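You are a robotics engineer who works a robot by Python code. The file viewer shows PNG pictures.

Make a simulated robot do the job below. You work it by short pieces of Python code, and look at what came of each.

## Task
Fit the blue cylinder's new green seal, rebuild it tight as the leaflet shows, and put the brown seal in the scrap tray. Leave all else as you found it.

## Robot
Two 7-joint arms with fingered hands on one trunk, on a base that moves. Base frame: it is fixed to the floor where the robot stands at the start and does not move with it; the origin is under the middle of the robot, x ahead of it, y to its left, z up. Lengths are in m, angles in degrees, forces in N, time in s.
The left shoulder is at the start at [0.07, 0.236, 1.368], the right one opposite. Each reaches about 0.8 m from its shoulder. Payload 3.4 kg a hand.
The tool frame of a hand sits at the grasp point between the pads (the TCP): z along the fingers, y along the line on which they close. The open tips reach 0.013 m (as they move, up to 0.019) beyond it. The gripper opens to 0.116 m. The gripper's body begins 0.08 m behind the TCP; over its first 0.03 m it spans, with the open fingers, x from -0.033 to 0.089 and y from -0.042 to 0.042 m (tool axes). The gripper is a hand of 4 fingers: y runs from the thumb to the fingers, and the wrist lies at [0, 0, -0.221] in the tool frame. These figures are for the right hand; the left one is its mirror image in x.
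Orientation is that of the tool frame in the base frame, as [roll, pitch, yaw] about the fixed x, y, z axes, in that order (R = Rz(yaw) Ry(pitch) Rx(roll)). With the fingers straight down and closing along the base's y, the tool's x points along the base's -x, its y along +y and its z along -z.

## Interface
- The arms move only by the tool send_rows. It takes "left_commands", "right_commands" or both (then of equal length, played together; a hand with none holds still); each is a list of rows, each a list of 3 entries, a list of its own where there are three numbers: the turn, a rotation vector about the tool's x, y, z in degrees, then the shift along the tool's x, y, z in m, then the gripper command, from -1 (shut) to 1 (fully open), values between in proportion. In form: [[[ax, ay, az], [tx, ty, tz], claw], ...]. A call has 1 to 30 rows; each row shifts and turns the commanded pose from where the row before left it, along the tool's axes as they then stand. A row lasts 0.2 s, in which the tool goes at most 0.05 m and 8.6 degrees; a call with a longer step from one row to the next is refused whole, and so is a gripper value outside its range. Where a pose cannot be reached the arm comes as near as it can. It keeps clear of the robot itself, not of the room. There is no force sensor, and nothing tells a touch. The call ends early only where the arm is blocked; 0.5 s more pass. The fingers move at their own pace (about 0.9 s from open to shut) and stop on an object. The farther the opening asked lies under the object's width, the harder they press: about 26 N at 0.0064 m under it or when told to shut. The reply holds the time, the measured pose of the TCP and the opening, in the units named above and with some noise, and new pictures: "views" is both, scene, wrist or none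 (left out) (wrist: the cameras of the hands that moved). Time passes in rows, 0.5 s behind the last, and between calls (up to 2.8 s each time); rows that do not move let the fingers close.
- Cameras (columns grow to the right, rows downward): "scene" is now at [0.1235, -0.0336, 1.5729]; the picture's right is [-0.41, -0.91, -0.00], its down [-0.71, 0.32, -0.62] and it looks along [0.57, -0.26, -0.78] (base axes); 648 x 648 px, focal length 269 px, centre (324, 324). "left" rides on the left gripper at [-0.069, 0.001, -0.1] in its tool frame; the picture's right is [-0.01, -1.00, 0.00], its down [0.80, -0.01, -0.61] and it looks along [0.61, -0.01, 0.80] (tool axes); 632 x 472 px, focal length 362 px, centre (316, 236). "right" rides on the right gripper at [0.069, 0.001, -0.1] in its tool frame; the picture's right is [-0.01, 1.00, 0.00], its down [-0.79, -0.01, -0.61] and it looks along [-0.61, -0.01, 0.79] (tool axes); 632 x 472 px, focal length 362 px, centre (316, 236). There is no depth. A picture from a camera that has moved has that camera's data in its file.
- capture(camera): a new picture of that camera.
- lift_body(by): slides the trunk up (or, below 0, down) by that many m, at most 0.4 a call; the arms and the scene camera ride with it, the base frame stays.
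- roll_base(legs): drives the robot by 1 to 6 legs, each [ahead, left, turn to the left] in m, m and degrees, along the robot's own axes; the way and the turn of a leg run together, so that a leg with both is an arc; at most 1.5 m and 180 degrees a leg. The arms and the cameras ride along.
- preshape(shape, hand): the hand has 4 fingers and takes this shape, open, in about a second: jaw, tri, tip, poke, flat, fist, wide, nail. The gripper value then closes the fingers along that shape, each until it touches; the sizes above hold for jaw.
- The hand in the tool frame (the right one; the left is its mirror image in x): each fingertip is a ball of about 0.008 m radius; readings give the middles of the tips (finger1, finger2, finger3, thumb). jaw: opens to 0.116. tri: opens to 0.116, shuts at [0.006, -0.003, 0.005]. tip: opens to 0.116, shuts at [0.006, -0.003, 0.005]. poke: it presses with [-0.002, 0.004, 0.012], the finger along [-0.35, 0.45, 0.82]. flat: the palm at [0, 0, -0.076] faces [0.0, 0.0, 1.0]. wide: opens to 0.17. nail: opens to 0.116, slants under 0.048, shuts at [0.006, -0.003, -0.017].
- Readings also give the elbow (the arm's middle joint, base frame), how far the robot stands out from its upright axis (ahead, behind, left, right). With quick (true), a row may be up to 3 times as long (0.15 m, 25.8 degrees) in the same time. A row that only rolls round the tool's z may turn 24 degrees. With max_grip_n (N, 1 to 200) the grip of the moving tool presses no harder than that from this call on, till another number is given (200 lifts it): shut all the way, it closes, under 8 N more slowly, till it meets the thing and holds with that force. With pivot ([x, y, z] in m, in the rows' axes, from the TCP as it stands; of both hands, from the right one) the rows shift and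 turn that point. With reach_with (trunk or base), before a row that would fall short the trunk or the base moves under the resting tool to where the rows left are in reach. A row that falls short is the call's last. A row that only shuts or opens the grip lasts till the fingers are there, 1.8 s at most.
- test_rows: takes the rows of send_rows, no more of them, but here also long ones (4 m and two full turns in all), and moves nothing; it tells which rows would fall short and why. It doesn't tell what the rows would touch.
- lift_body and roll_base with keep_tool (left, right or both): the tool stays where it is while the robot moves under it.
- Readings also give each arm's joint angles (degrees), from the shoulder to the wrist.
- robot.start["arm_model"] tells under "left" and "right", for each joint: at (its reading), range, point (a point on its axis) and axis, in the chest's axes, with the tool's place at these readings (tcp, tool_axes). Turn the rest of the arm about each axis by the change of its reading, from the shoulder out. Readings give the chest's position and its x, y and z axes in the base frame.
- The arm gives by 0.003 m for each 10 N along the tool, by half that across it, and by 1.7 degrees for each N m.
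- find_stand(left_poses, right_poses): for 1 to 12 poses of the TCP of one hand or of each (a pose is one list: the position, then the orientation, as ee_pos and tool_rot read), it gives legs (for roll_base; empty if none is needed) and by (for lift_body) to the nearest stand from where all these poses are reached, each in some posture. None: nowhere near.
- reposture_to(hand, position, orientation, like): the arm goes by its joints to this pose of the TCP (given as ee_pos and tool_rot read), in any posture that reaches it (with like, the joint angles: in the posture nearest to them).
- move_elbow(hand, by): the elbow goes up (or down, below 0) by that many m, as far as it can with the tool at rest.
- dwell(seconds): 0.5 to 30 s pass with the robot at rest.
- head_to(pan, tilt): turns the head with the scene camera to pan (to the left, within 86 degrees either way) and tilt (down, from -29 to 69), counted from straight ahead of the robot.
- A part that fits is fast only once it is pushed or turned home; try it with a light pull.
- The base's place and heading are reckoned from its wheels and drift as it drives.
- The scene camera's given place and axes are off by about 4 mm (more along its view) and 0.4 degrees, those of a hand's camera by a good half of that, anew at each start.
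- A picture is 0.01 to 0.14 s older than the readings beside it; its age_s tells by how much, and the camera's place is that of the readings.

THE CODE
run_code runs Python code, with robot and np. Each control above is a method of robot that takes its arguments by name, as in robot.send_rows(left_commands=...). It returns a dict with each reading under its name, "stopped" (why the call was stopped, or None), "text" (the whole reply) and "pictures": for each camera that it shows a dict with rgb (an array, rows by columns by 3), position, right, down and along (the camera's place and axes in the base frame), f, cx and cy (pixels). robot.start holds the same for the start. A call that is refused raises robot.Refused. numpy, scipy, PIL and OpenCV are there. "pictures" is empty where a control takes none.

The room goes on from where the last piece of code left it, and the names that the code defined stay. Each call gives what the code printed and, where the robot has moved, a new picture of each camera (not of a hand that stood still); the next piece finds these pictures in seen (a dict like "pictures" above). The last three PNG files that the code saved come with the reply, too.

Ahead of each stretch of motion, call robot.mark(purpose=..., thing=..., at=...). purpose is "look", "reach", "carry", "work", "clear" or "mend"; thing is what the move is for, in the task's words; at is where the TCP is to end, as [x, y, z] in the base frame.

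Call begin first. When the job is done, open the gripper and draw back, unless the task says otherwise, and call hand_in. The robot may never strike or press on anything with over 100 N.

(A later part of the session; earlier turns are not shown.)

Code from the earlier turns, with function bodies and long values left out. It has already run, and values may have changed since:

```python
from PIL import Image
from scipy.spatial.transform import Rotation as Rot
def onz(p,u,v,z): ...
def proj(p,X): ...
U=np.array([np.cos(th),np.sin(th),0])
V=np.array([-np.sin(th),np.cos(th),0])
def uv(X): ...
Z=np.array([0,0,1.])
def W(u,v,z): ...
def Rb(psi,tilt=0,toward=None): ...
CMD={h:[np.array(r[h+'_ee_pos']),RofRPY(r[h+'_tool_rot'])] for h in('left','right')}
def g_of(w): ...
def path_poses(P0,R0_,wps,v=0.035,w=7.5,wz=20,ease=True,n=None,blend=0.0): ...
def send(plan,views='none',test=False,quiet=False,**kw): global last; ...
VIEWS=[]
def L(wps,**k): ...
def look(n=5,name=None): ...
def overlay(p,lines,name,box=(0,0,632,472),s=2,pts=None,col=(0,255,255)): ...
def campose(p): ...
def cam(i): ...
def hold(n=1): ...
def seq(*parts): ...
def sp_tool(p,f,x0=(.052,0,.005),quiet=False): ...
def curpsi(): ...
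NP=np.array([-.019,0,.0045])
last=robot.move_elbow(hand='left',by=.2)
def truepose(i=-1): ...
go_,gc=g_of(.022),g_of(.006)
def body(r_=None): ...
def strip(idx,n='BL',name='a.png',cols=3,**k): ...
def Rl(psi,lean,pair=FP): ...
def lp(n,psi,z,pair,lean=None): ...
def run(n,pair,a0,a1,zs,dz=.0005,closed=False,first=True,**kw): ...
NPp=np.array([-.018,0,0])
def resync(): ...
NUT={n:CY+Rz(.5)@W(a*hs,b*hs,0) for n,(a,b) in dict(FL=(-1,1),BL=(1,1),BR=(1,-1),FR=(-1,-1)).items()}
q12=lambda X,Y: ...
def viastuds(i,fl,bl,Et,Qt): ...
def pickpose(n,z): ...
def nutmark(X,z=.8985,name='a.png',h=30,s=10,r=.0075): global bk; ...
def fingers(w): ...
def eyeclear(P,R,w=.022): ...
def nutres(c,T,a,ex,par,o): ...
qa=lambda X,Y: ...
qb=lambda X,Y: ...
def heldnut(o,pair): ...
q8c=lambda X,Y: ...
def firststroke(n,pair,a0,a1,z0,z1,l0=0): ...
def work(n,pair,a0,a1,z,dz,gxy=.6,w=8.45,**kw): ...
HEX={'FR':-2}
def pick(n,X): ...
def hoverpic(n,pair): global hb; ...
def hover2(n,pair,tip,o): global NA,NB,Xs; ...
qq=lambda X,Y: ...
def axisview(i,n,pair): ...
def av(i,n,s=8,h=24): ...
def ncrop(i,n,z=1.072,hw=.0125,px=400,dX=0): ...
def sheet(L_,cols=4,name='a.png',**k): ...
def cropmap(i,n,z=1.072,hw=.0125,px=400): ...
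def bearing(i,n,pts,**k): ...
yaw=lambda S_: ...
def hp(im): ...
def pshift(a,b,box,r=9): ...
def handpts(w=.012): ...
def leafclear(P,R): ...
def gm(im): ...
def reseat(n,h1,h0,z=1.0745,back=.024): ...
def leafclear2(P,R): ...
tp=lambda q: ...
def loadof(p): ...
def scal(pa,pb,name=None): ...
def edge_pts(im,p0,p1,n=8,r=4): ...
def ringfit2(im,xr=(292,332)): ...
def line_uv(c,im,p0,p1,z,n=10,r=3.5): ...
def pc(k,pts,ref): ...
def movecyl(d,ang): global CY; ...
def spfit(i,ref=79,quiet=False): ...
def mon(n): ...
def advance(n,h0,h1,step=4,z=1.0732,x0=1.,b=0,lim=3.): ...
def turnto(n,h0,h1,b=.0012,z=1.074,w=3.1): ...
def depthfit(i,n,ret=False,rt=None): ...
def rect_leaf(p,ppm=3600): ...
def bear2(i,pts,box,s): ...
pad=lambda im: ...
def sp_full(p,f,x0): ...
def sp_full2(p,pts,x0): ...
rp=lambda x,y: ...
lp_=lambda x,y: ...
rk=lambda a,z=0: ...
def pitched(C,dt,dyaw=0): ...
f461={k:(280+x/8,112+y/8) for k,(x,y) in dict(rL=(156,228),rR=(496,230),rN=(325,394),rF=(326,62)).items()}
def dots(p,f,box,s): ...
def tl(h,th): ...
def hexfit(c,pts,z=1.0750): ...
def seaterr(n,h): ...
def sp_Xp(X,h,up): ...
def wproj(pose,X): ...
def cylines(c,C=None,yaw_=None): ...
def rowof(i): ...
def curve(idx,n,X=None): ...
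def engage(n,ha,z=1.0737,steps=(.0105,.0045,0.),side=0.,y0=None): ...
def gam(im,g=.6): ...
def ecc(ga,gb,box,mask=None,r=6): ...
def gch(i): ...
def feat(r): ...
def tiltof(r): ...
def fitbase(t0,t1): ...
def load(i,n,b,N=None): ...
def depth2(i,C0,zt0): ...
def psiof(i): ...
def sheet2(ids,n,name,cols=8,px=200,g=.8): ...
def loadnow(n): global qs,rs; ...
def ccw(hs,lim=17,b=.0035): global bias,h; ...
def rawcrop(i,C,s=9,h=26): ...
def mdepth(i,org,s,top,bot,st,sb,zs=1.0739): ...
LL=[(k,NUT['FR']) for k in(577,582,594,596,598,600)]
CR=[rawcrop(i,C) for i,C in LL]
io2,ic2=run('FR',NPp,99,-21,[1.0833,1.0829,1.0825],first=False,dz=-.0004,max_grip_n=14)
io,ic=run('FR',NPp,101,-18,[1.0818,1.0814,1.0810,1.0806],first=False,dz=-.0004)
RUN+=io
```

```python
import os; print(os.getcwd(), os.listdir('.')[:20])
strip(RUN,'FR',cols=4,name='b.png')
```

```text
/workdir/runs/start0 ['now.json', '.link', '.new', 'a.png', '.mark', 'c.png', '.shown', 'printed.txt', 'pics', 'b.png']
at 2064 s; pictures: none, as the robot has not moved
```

View /workdir/runs/start0/b.png

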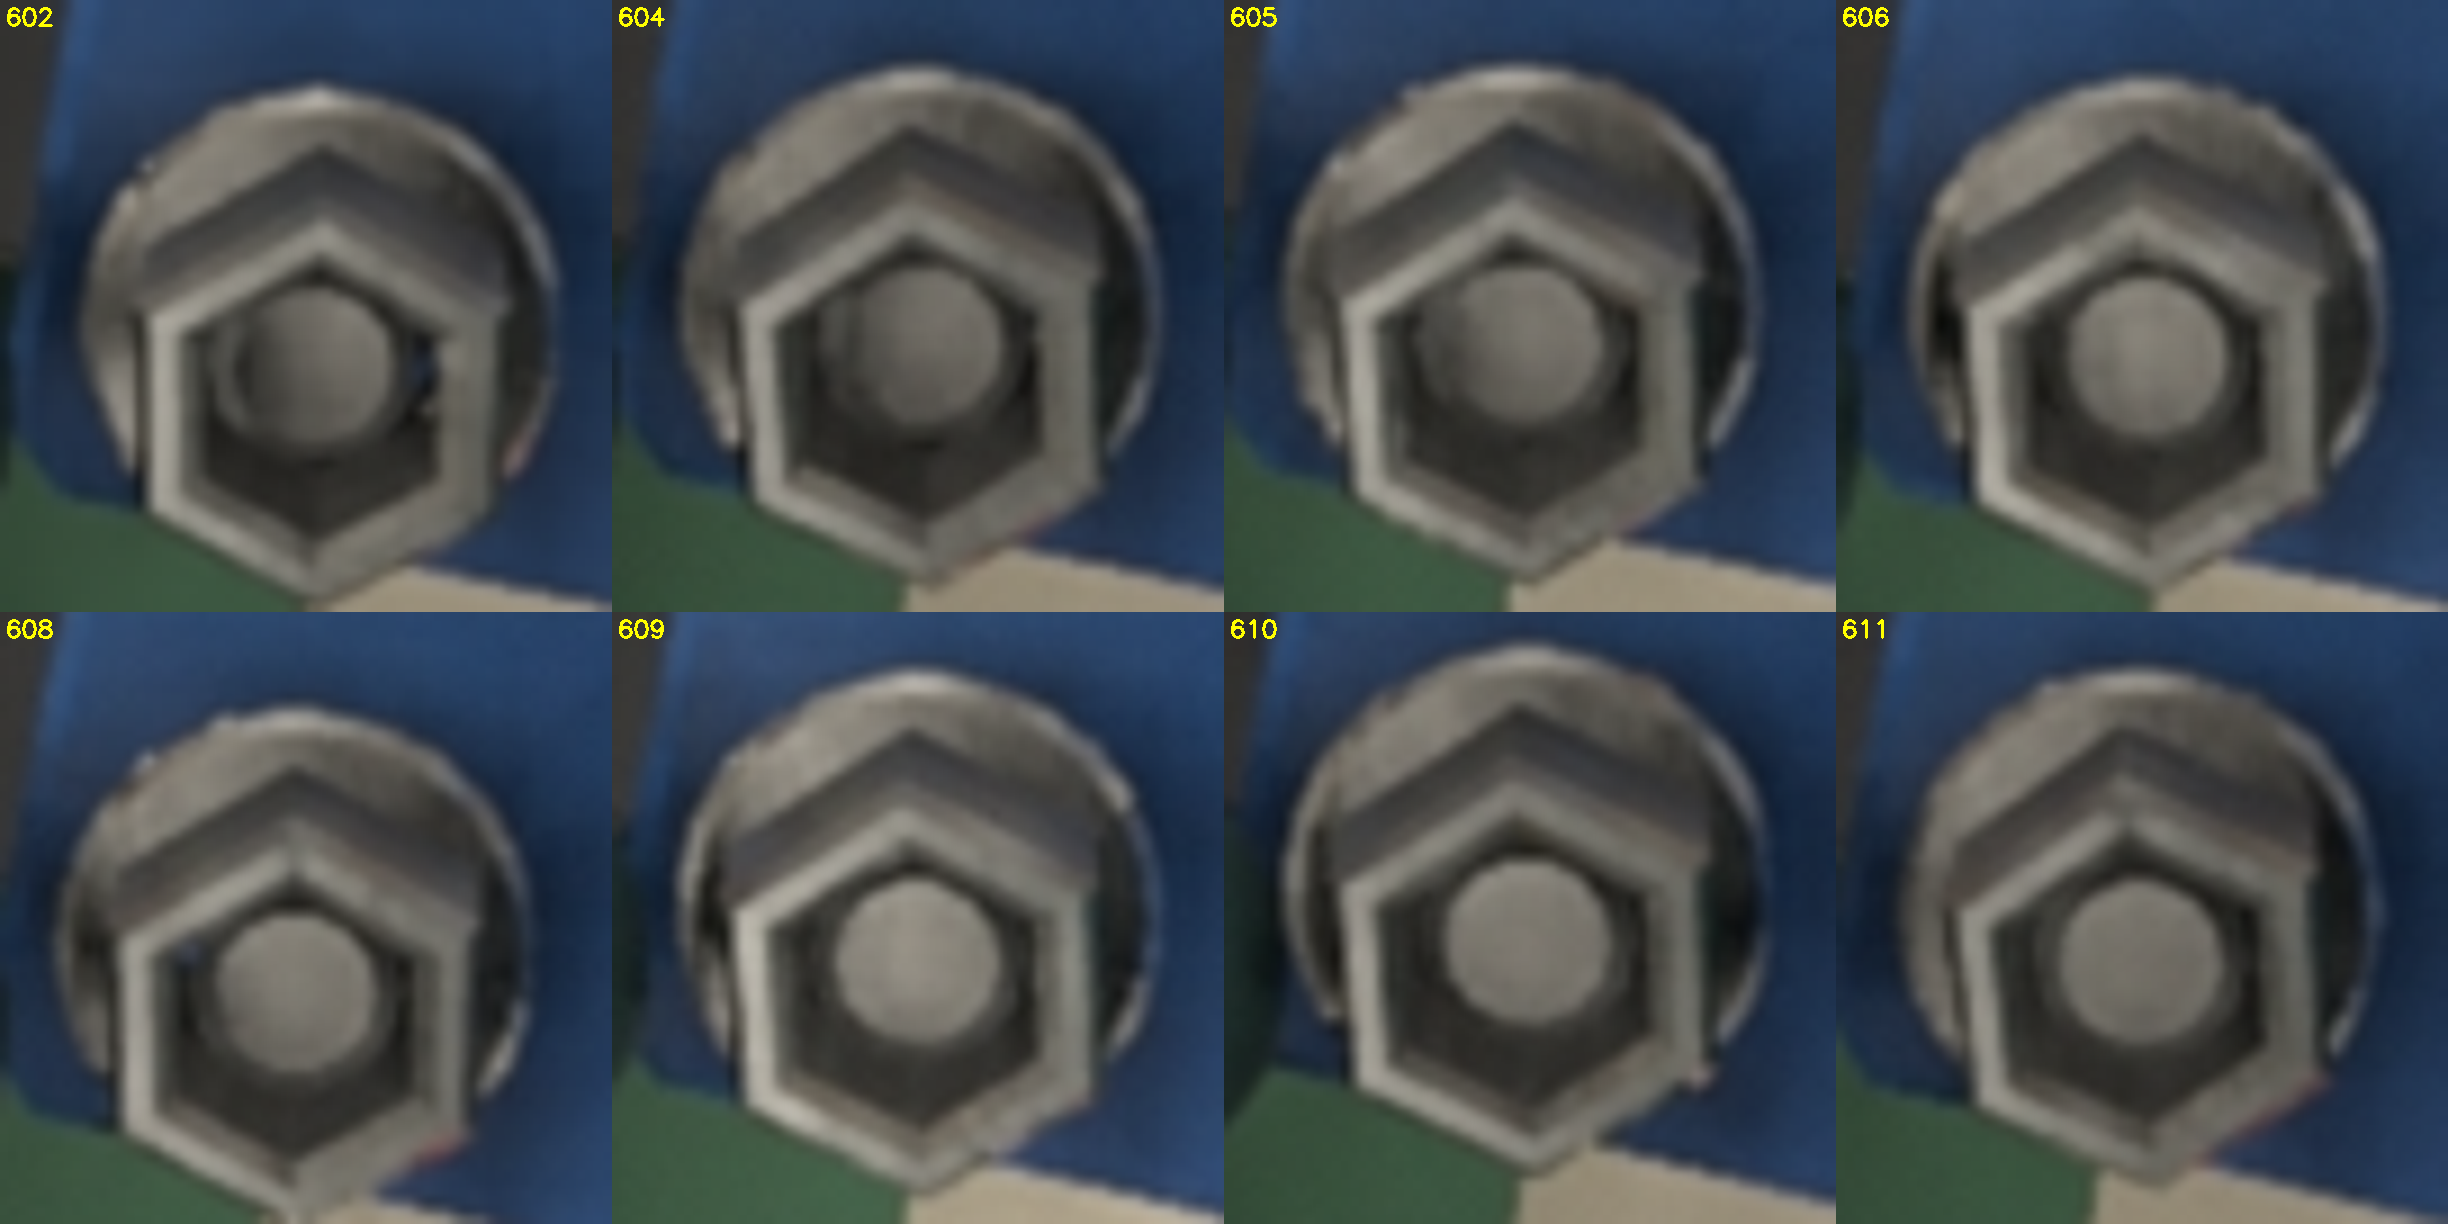

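```python
io,ic=run('FR',NPp,101,-18,[1.0802,1.0798,1.0794,1.0790],first=False,dz=-.0004)
RUN+=io
for i in io: print(depth2(i,NUT['FR'],0))
strip(RUN[-6:],'FR',cols=3,name='s1.png')
im=Image.open('s1.png'); im.resize((im.width//2,im.height//2)).save('s1.png')
```

```text
view 613
  t 2072.2 off [ 1.4 -1.3 -1. ] end [   0.1   -0.3 1080.8] gap 6.7 mid 0.7 tilt [ 1.9 -1.1]
view 614
  t 2080.2 off [-1.  -1.7 -0.9] end [  -1.    -0.7 1079. ] gap 8.8 mid 0.2 tilt [ 2.7 -1.2]
view 615
  t 2088.0 off [-0.9 -1.7  0. ] end [  -1.     0.7 1079.2] gap 7.4 mid -0.2 tilt [ 2.6 -0.9]
view 616
  t 2095.8 off [-0.8 -1.1 -0.5] end [   1.1   -0.3 1077.7] gap 6.1 mid 0.2 tilt [ 2.4 -0.3]
view 617
(613, 43, 4.34, -0.12, np.float64(2.165), 61)
(614, 43, 4.0, 0.04, np.float64(2.176), 72)
(615, 46, 2.85, -0.11, np.float64(2.134), 60)
(616, 44, 2.52, -0.03, np.float64(2.147), 54)
at 2096 s; pictures: scene, left, s1.png
```

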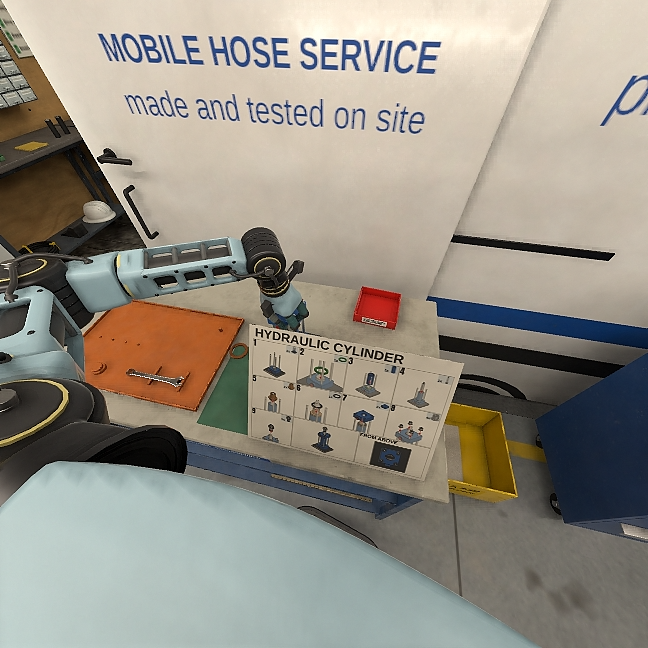

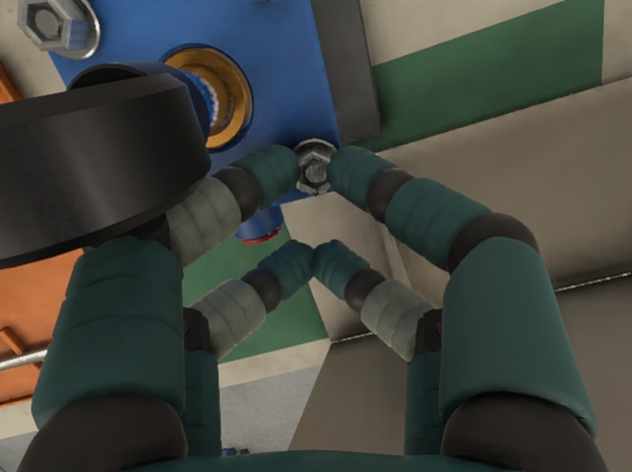

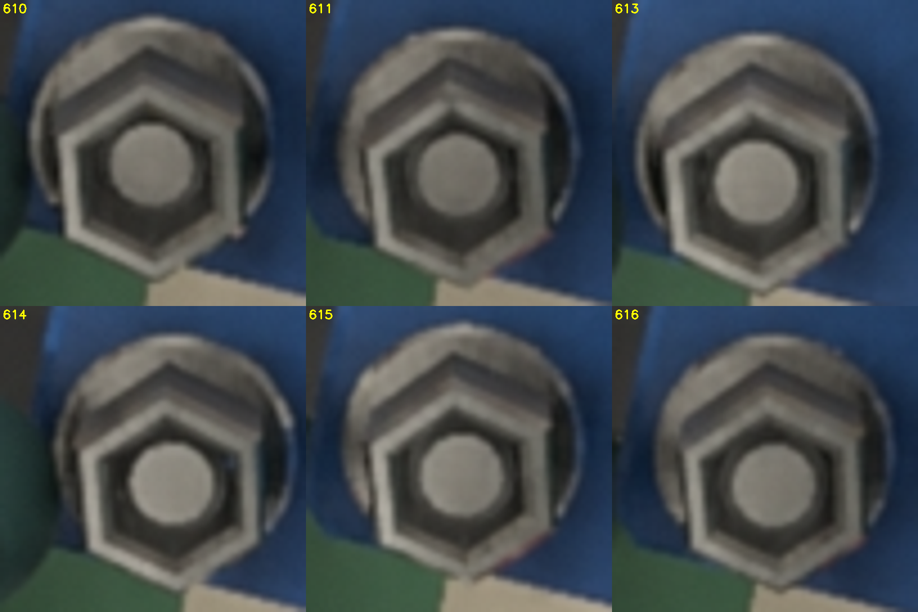

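```python
io,ic=run('FR',NPp,101,-18,[1.0788,1.0786],first=False,dz=-.0003,closed=True)
RUN+=io
for i in io: print(depth2(i,NUT['FR'],0))
strip([io[0],ic[0],io[1],ic[1]],'FR',cols=4,name='s2.png')
im=Image.open('s2.png'); im.resize((im.width//2,im.height//2)).save('s2.png')
```

```text
view 618
  t 2103.7 off [-1.4 -0.7 -0.1] end [  -0.3   -1.1 1078.2] gap 7.2 mid 0.3 tilt [ 2.3 -0.8]
view 619
view 620
  t 2111.6 off [-1.7 -1.3  0.1] end [   4.2   -1.6 1076.5] gap 5.2 mid 0.5 tilt [ 4.6 -1.7]
view 621
(618, 45, 2.12, 0.01, np.float64(2.157), 63)
(620, 46, 1.74, -0.05, np.float64(2.143), 65)
at 2112 s; pictures: scene, left, s2.png
```

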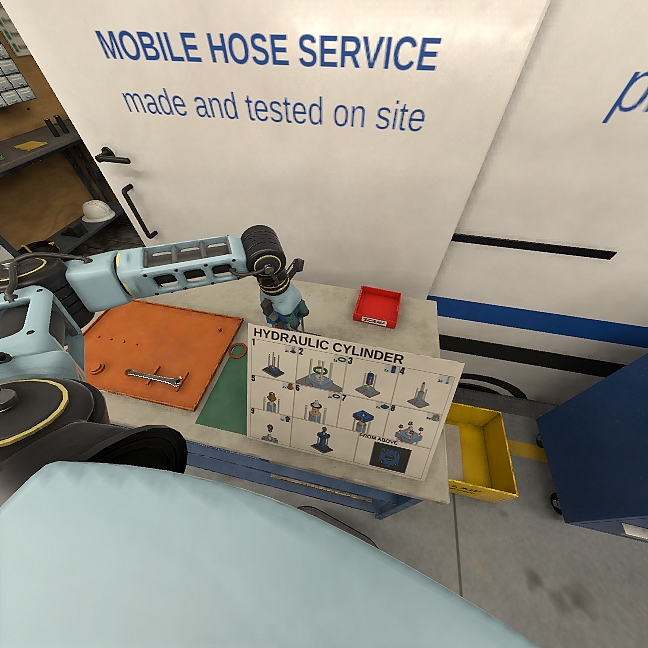

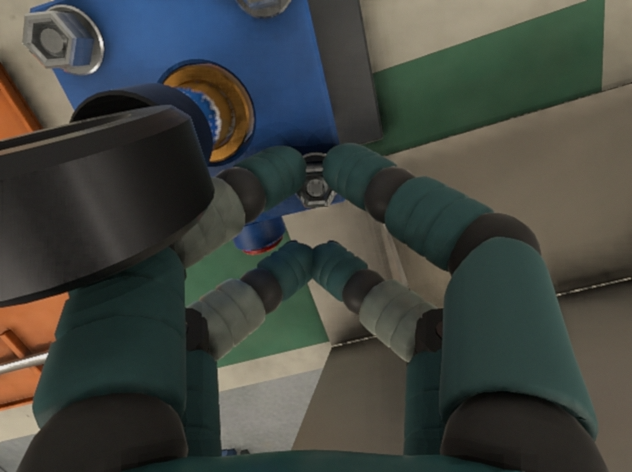

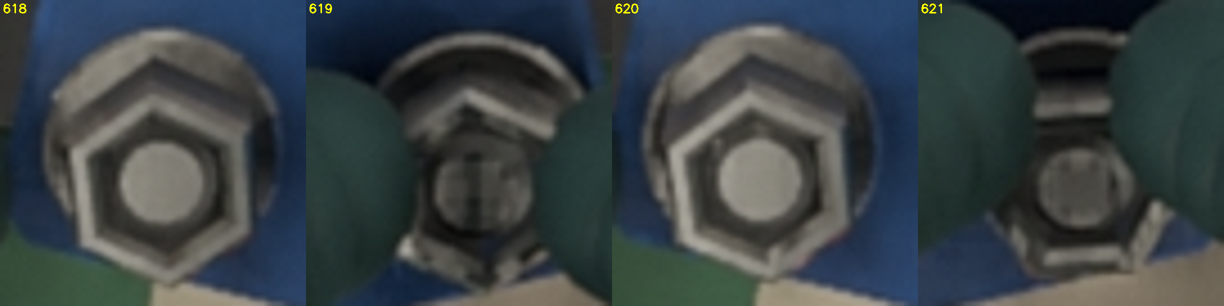

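```python
import linecache
pre=lp('FR',-10,1.094,NPp); pre=(pre[0]-U*.003,pre[1])
robot.mark(purpose='clear',thing='front-right flange nut, finger-tight',at=[float(x) for x in pre[0]])
P0,R0c=CMD['left']; mid=lp('FR',-16,1.084,NPp)
print(eyeclear(*pre),eyeclear(*mid))
send(seq((hold(1),go_),(path_poses(P0,R0c,[mid,pre],n=3),go_)),quiet=True); p=look(8); i=len(VIEWS)-1; body()
print(depth2(i,NUT['FR'],0)); depthfit(i,'FR',rt=3.1); c=cam(i); q=proj(c,NUT['FR']+Z*1.0757)
_=overlay(c,[],'s3.png',(int(q[0])-35,int(q[1])-42,int(q[0])+35,int(q[1])+28),10)
```

```text
11.2 5.2
view 622
2113.6 err [ 3.7  2.8 -1.5] chest [ 0.1174 -0.6514  1.3635] [-0.0331, -0.6636, -24.9] tilt [ 2.5 -0.8]
(622, 15, 0.37, 0.47, np.float64(2.353), 35)
622 FR ang 12 centre [ 0.6491 -0.4828] bearing 32.6 r 6.76 depth 2.94 tip r 3.1 side 0.1 score 0.46
at 2114 s; pictures: scene, left, s3.png
```

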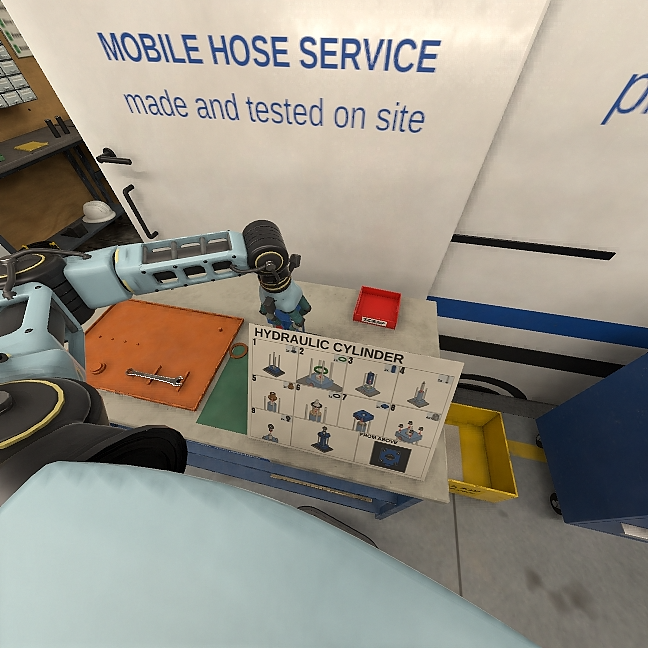

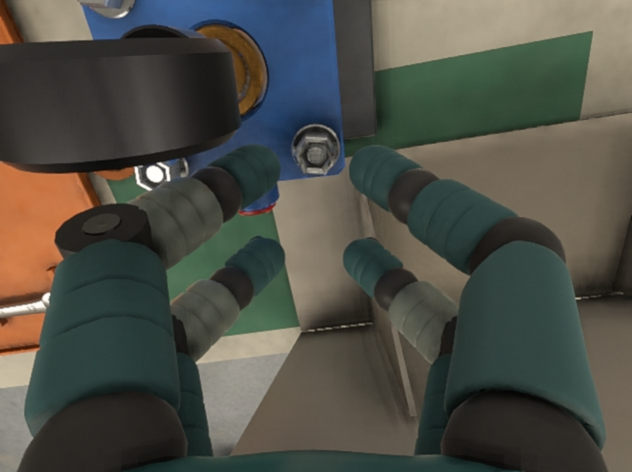

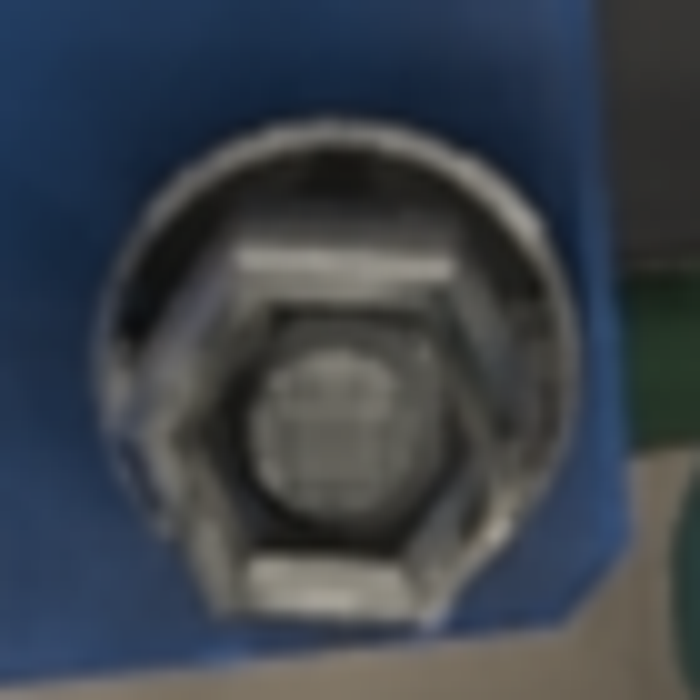

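```python
x=hexfit(c,[(int(q[0])-35+a/10,int(q[1])-42+b/10) for a,b in[(235,250),(458,255),(435,622),(213,610)]])
resync(); P,R=CMD['left']
b_=lp('FR',8,1.108,NPp); b_=(b_[0]-U*.008+V*.012,b_[1])
Rh=Rb(90); Ph=W(.493,-.036,0)-Rh@np.array([-.0215,0,0]); Ph[2]=.924; print(uv(Ph))
robot.mark(purpose='reach',thing='spanner',at=[float(x) for x in Ph-Z*.024])
poses=path_poses(P,R,[b_,(W(.616,-.38,1.116),Rl(10,6,NPp)),(W(.605,-.29,1.095),Rl(22,3,NPp)),(W(.53,-.12,1.0),Rb(70)),(Ph+Z*.025,Rb(88)),(Ph,Rh)],v=.04,w=8.3,blend=.7)
print(len(poses),[eyeclear(*q) for q in poses][:9],[leafclear2(*q)[0] for q in poses][:9])
gg=[go_]*5+[g_of(.034)]*(len(poses)-5)
tt=send(seq((poses,gg)),test=True)
if 'every row' in tt['text']:
    send(seq((poses,gg)),max_grip_n=20); p=look(6); i=len(VIEWS)-1
    Image.fromarray(np.hstack([overlay(p,[],None,(280,112,346,178),8),overlay(p,[],None,(284,335,350,401),8)])).save('s4.png')
```

```text
centre [ 0.645  -0.4809] corner bearing 16.9 r 7.4 rms 0.15
resync [ 3.8  2.2 -1.2] [ 0.62  0.37 -0.43]
[ 0.493  -0.0575  0.924 ]
18 [9.3, 13.3, 19.8, 15.1, 19.8, 36.2, 66.5, 101.2, 131.7] [30, 33, 27, 30, 37, 41, 58, 83, 107]
every row is in reach
left fingertips at the last pose, as now bent (base frame): [[0.448, -0.142, 0.918], [0.44, -0.179, 0.918], [0.477, -0.187, 0.919], [0.485, -0.15, 0.919]]
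left uvz [ 0.4936 -0.0577  0.9257] err mm [ 0.6 -0.2  1.7] rot err [-0.12 -0.08  0.33] w 0.0352 q [48.5, 94.3, -99.4, 70.3, -63.8, 44.4, -22.7] chest z 1.3627 
view 623
at 2118 s; pictures: scene, left, s4.png
```

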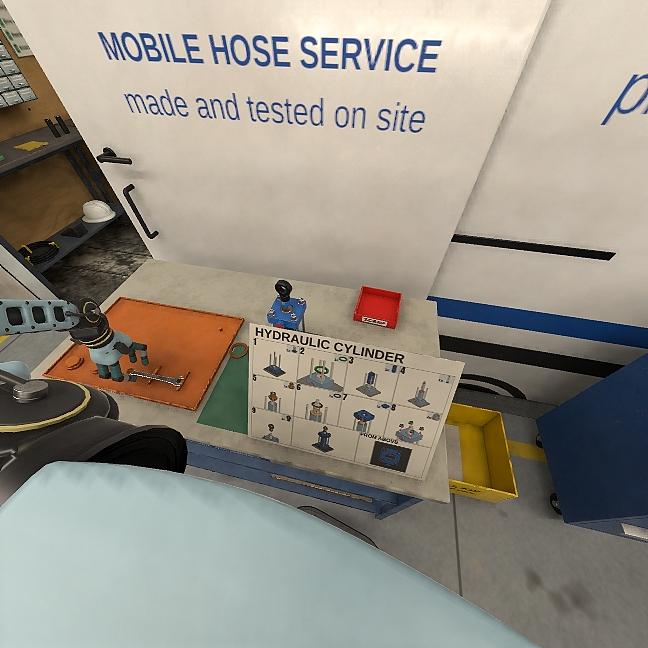

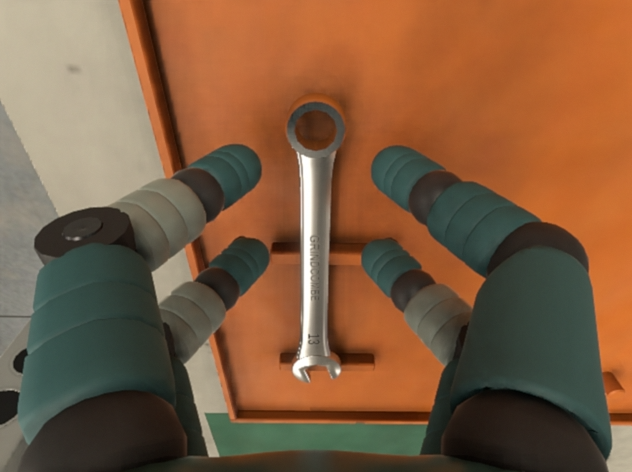

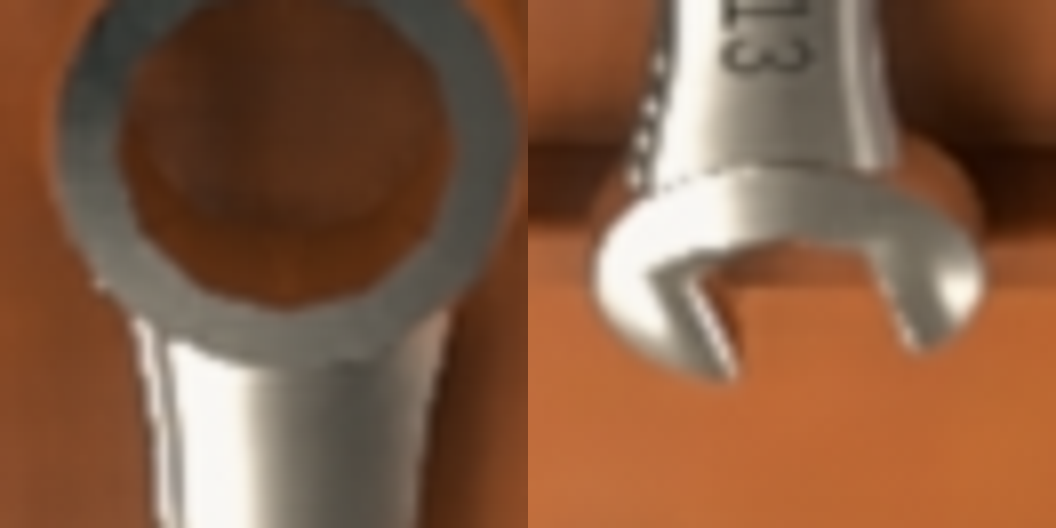

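```python
HEX['FR']=17
f623={k:(280+x/8,112+y/8) for k,(x,y) in dict(rL=(58,140),rR=(518,140),rN=(288,365),rF=(290,-85)).items()}
f623.update({k:(284+(x-528)/8,335+y/8) for k,(x,y) in dict(sA=(688,268),sC=(868,243),sTA=(733,378),sTC=(918,351),s1=(722,-2)).items()})
Image.fromarray(np.vstack([np.hstack([dots(VIEWS[461],f461,(284,335,350,401),8),dots(VIEWS[623],f623,(284,325,350,391),8)]),np.hstack([dots(VIEWS[461],f461,(284,107,350,173),8),dots(VIEWS[623],f623,(284,95,350,161),8)])])).save('s5.png')
S9=sp_tool(VIEWS[623],f623,(.131,0,.022)); P,R=truepose(); print(S9['rc'],yaw(S9),uv(P),uv(P+R@S9['rc']))
S_=sp_tool(VIEWS[461],f461,(.131,0,.022)); P_,R_=truepose(461); print(S_['rc'],yaw(S_),uv(P_),uv(P_+R_@S_['rc']))
```

```text
origin mm [111.2   1.4  18.3] rot [ 2.  -8.9  0.8] res px 4.1 mid-plane z at far/near pair [ 3.9 -2. ] nut [ 0.1117 -0.0019  0.0155] jaw 13.9
[-0.0363 -0.0002 -0.0099] 0.688771152827008 [ 0.4915 -0.0572  0.9249] [ 0.4915 -0.0208  0.9347]
origin mm [127.5  -1.   20.7] rot [-0.  -0.1  0.3] res px 0.9 mid-plane z at far/near pair [20.6 20.6] nut [ 0.1275 -0.0044  0.0181] jaw 14.1
[-0.0226 -0.0019  0.0157] 0.33864155769535376 [ 0.5011 -0.0573  0.9203] [ 0.5047 -0.0347  0.9047]
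at 2118 s; pictures: s5.png
```

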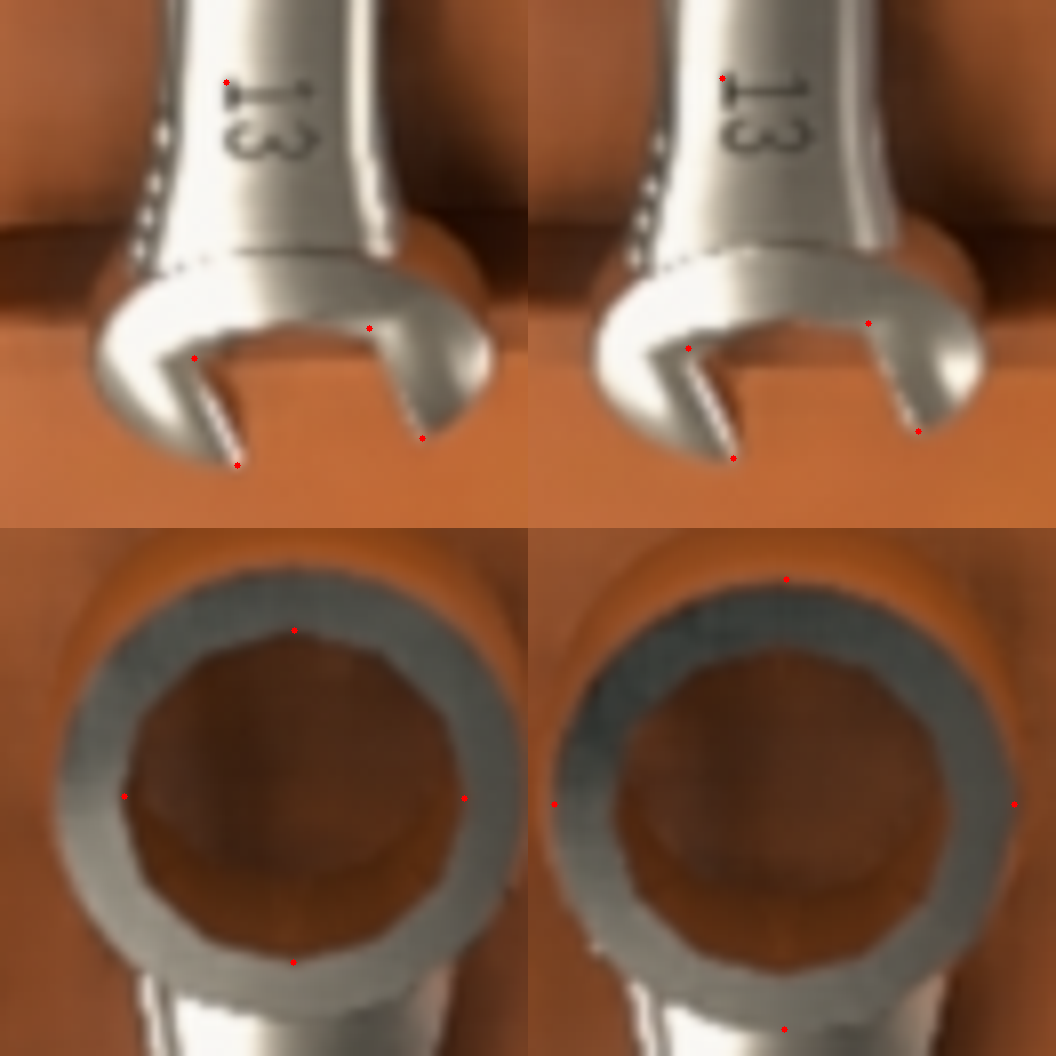

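```python
f623.update(rL=(294.6,130.1),rR=(336.5,130.25),rN=(315.9,150.75),rF=(316.25,109.75))
S9=sp_tool(VIEWS[623],f623,(.131,0,.022)); P,R=truepose(); print(S9['rc'],yaw(S9),uv(P),uv(P+R@S9['rc']))
P0,R0c=CMD['left']; Q=Rot.from_euler('z',yaw(S9)-.1,degrees=True).as_matrix(); R1=R0c@Q
Pg=P0+R0c@np.array([S9['rc'][0],S9['rc'][1],0])-R1@np.array([-.0215,0,0]); Pg[2]=P0[2]+(.8992-P[2]); print(uv(Pg-P0))
if abs(yaw(S9))<2 and np.linalg.norm((Pg-P0)[:2])<.006:
    L([(Pg+Z*.008,R1),(Pg,R1)],n=4,g=g_of(.028))
    p=look(6); i=len(VIEWS)-1; print(campose(p)[0][2],uv(truepose()[0]),last['left_fingertips'],uv(truepose(462)[0]))
    Image.fromarray(np.hstack([np.vstack([overlay(VIEWS[k],[],None,(270,120,360,215),4),overlay(VIEWS[k],[],None,(270,365,360,445),4)]) for k in(78,406,462,i)])).save('s6.png')
```

```text
origin mm [125.3   1.4  26.4] rot [ 0.  -0.8  0.6] res px 1.0 mid-plane z at far/near pair [24.9 24.3] nut [ 0.1254 -0.002   0.0238] jaw 13.9
[-0.0247 -0.0002  0.0194] 0.6092134540160675 [ 0.4915 -0.0572  0.9249] [ 0.4916 -0.0325  0.9054]
[ 0.      0.0032 -0.0257]
left uvz [ 0.4897 -0.0556  0.9007] err mm [-3.3 -1.3  2.4] rot err [-0.1   0.02  0.34] w 0.0273 q [46.2, 89.9, -101.6, 65.3, -58.6, 41.4, -26.8] chest z 1.3628 
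view 624
0.899454526313493 [ 0.4889 -0.0543  0.8999] [[-0.0193, 0.0207, 0.0047], [0.0185, 0.0215, 0.0042], [0.0186, -0.0205, 0.0053], [-0.0189, -0.0219, 0.0048]] [ 0.5033 -0.055   0.901 ]
at 2120 s; pictures: scene, left, s6.png
```

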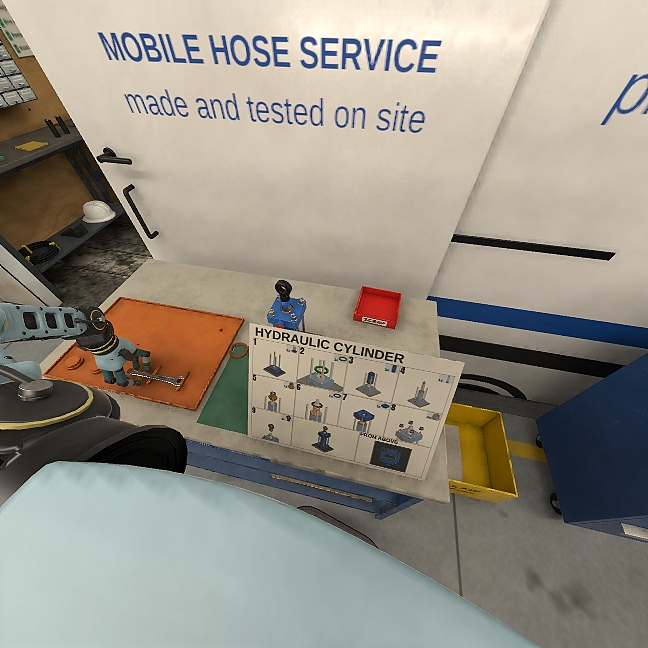

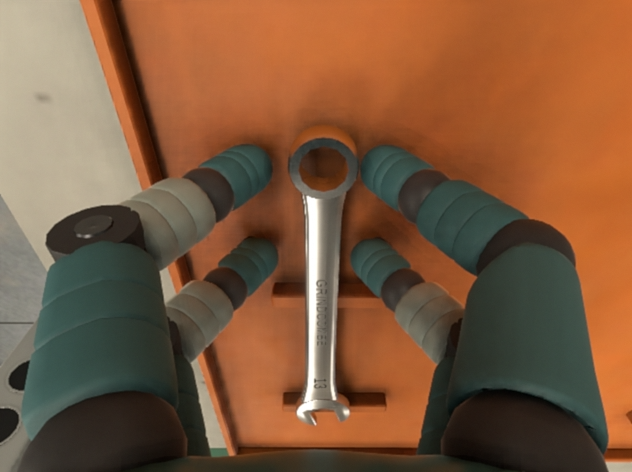

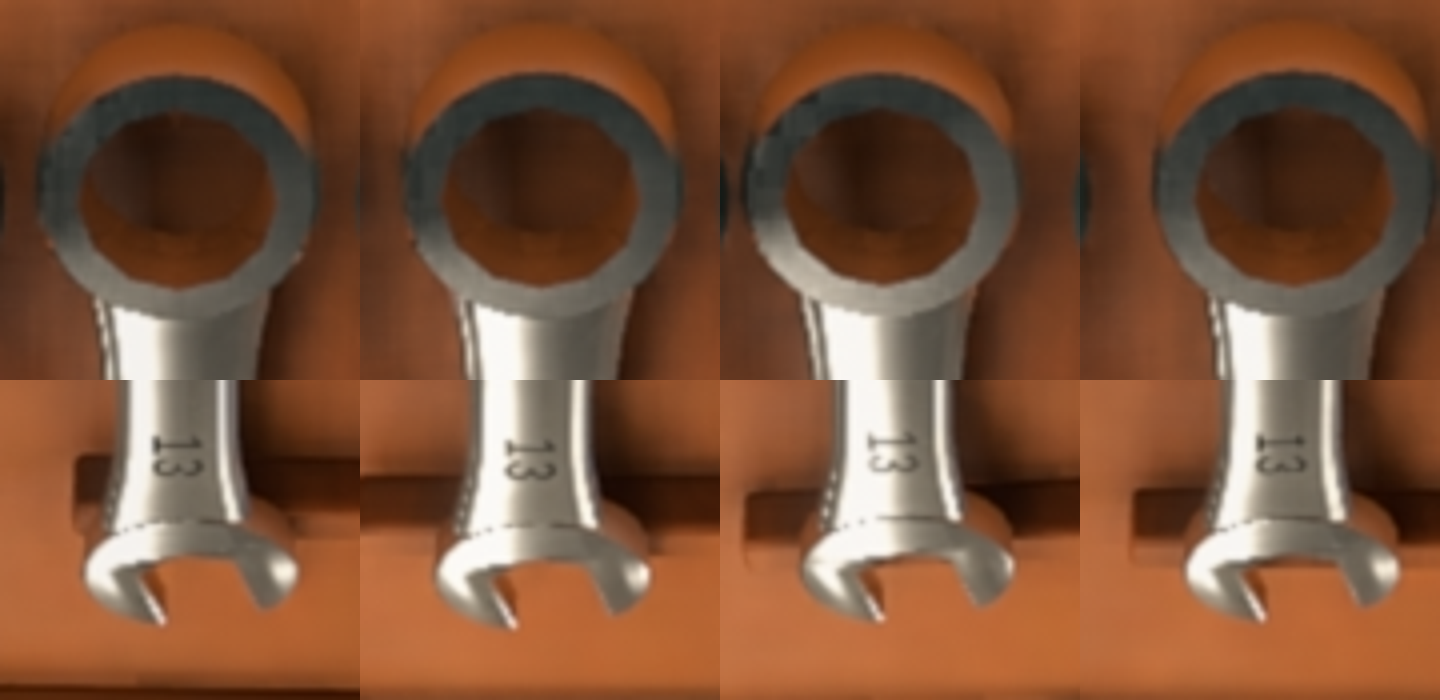

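```python
P0,R0c=CMD['left']; psi=curpsi(); Pg=P0+R0c@np.array([-.0006,-.0026,0])-Z*.0013; gs=g_of(.0115)
robot.mark(purpose='work',thing='spanner, grip and lift it',at=[float(x) for x in Pg+Z*.02])
send(seq(([(Pg,R0c)]*2,g_of(.028)),([(Pg,R0c)],gs)),max_grip_n=20,quiet=True); print(last['left_fingertips'])
X=Pg+R0c@NP
def tl(h,th): R=Rb(psi,th,psi); return (X+Z*h-R@NP,R)
send(seq(([tl(.0015,1.5),tl(.003,3.2),tl(.0035,4.8),tl(.004,6),tl(.008,5.0),tl(.014,3.5),tl(.02,2)],gs))); print(last['left_fingertips'])
p=look(6); i=len(VIEWS)-1
Image.fromarray(np.hstack([overlay(VIEWS[k],[],None,(250,110,380,460),2) for k in(79,407,570,i)])).save('s7.png'); SH=spfit(i); _=spfit(570)
```

```text
[[-0.0195, 0.0166, 0.0052], [0.0196, 0.0221, 0.0053], [0.0189, -0.0155, 0.004], [-0.0196, -0.0156, 0.0054]]
left uvz [ 0.4949 -0.0568  0.9146] err mm [-0.7 -3.  -1.7] rot err [-0.1   0.02  0.34] w 0.0144 q [47.6, 93.1, -99.6, 70.3, -66.5, 42.4, -20.3] chest z 1.3634 
[[-0.0192, 0.014, 0.0048], [0.0186, 0.0082, 0.0009], [0.0188, -0.0045, 0.0006], [-0.0181, -0.0127, 0.004]]
view 625
625 [('GR', [-3.4, -3.0], 0.93), ('IN', [-3.8, -2.9], 0.94), ('CO', [-4.0, -2.9], 0.95), ('BE', [-4.3, -2.9], 0.88)] ring [-2.43 -3.22 -0.13] rot [ 0.14 -0.23  0.58] seat [117.7   1.5 -51.6]
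570 [('IN', [3.2, -4.2], 0.52), ('CO', [3.7, -3.9], 0.64), ('BE', [4.1, -3.8], 0.59)] ring [ 2.09 -5.68  0.63] rot [-0.15 -0.05 -0.57] seat [116.9  -2.9 -51.8]
at 2123 s; pictures: scene, left, s7.png
```

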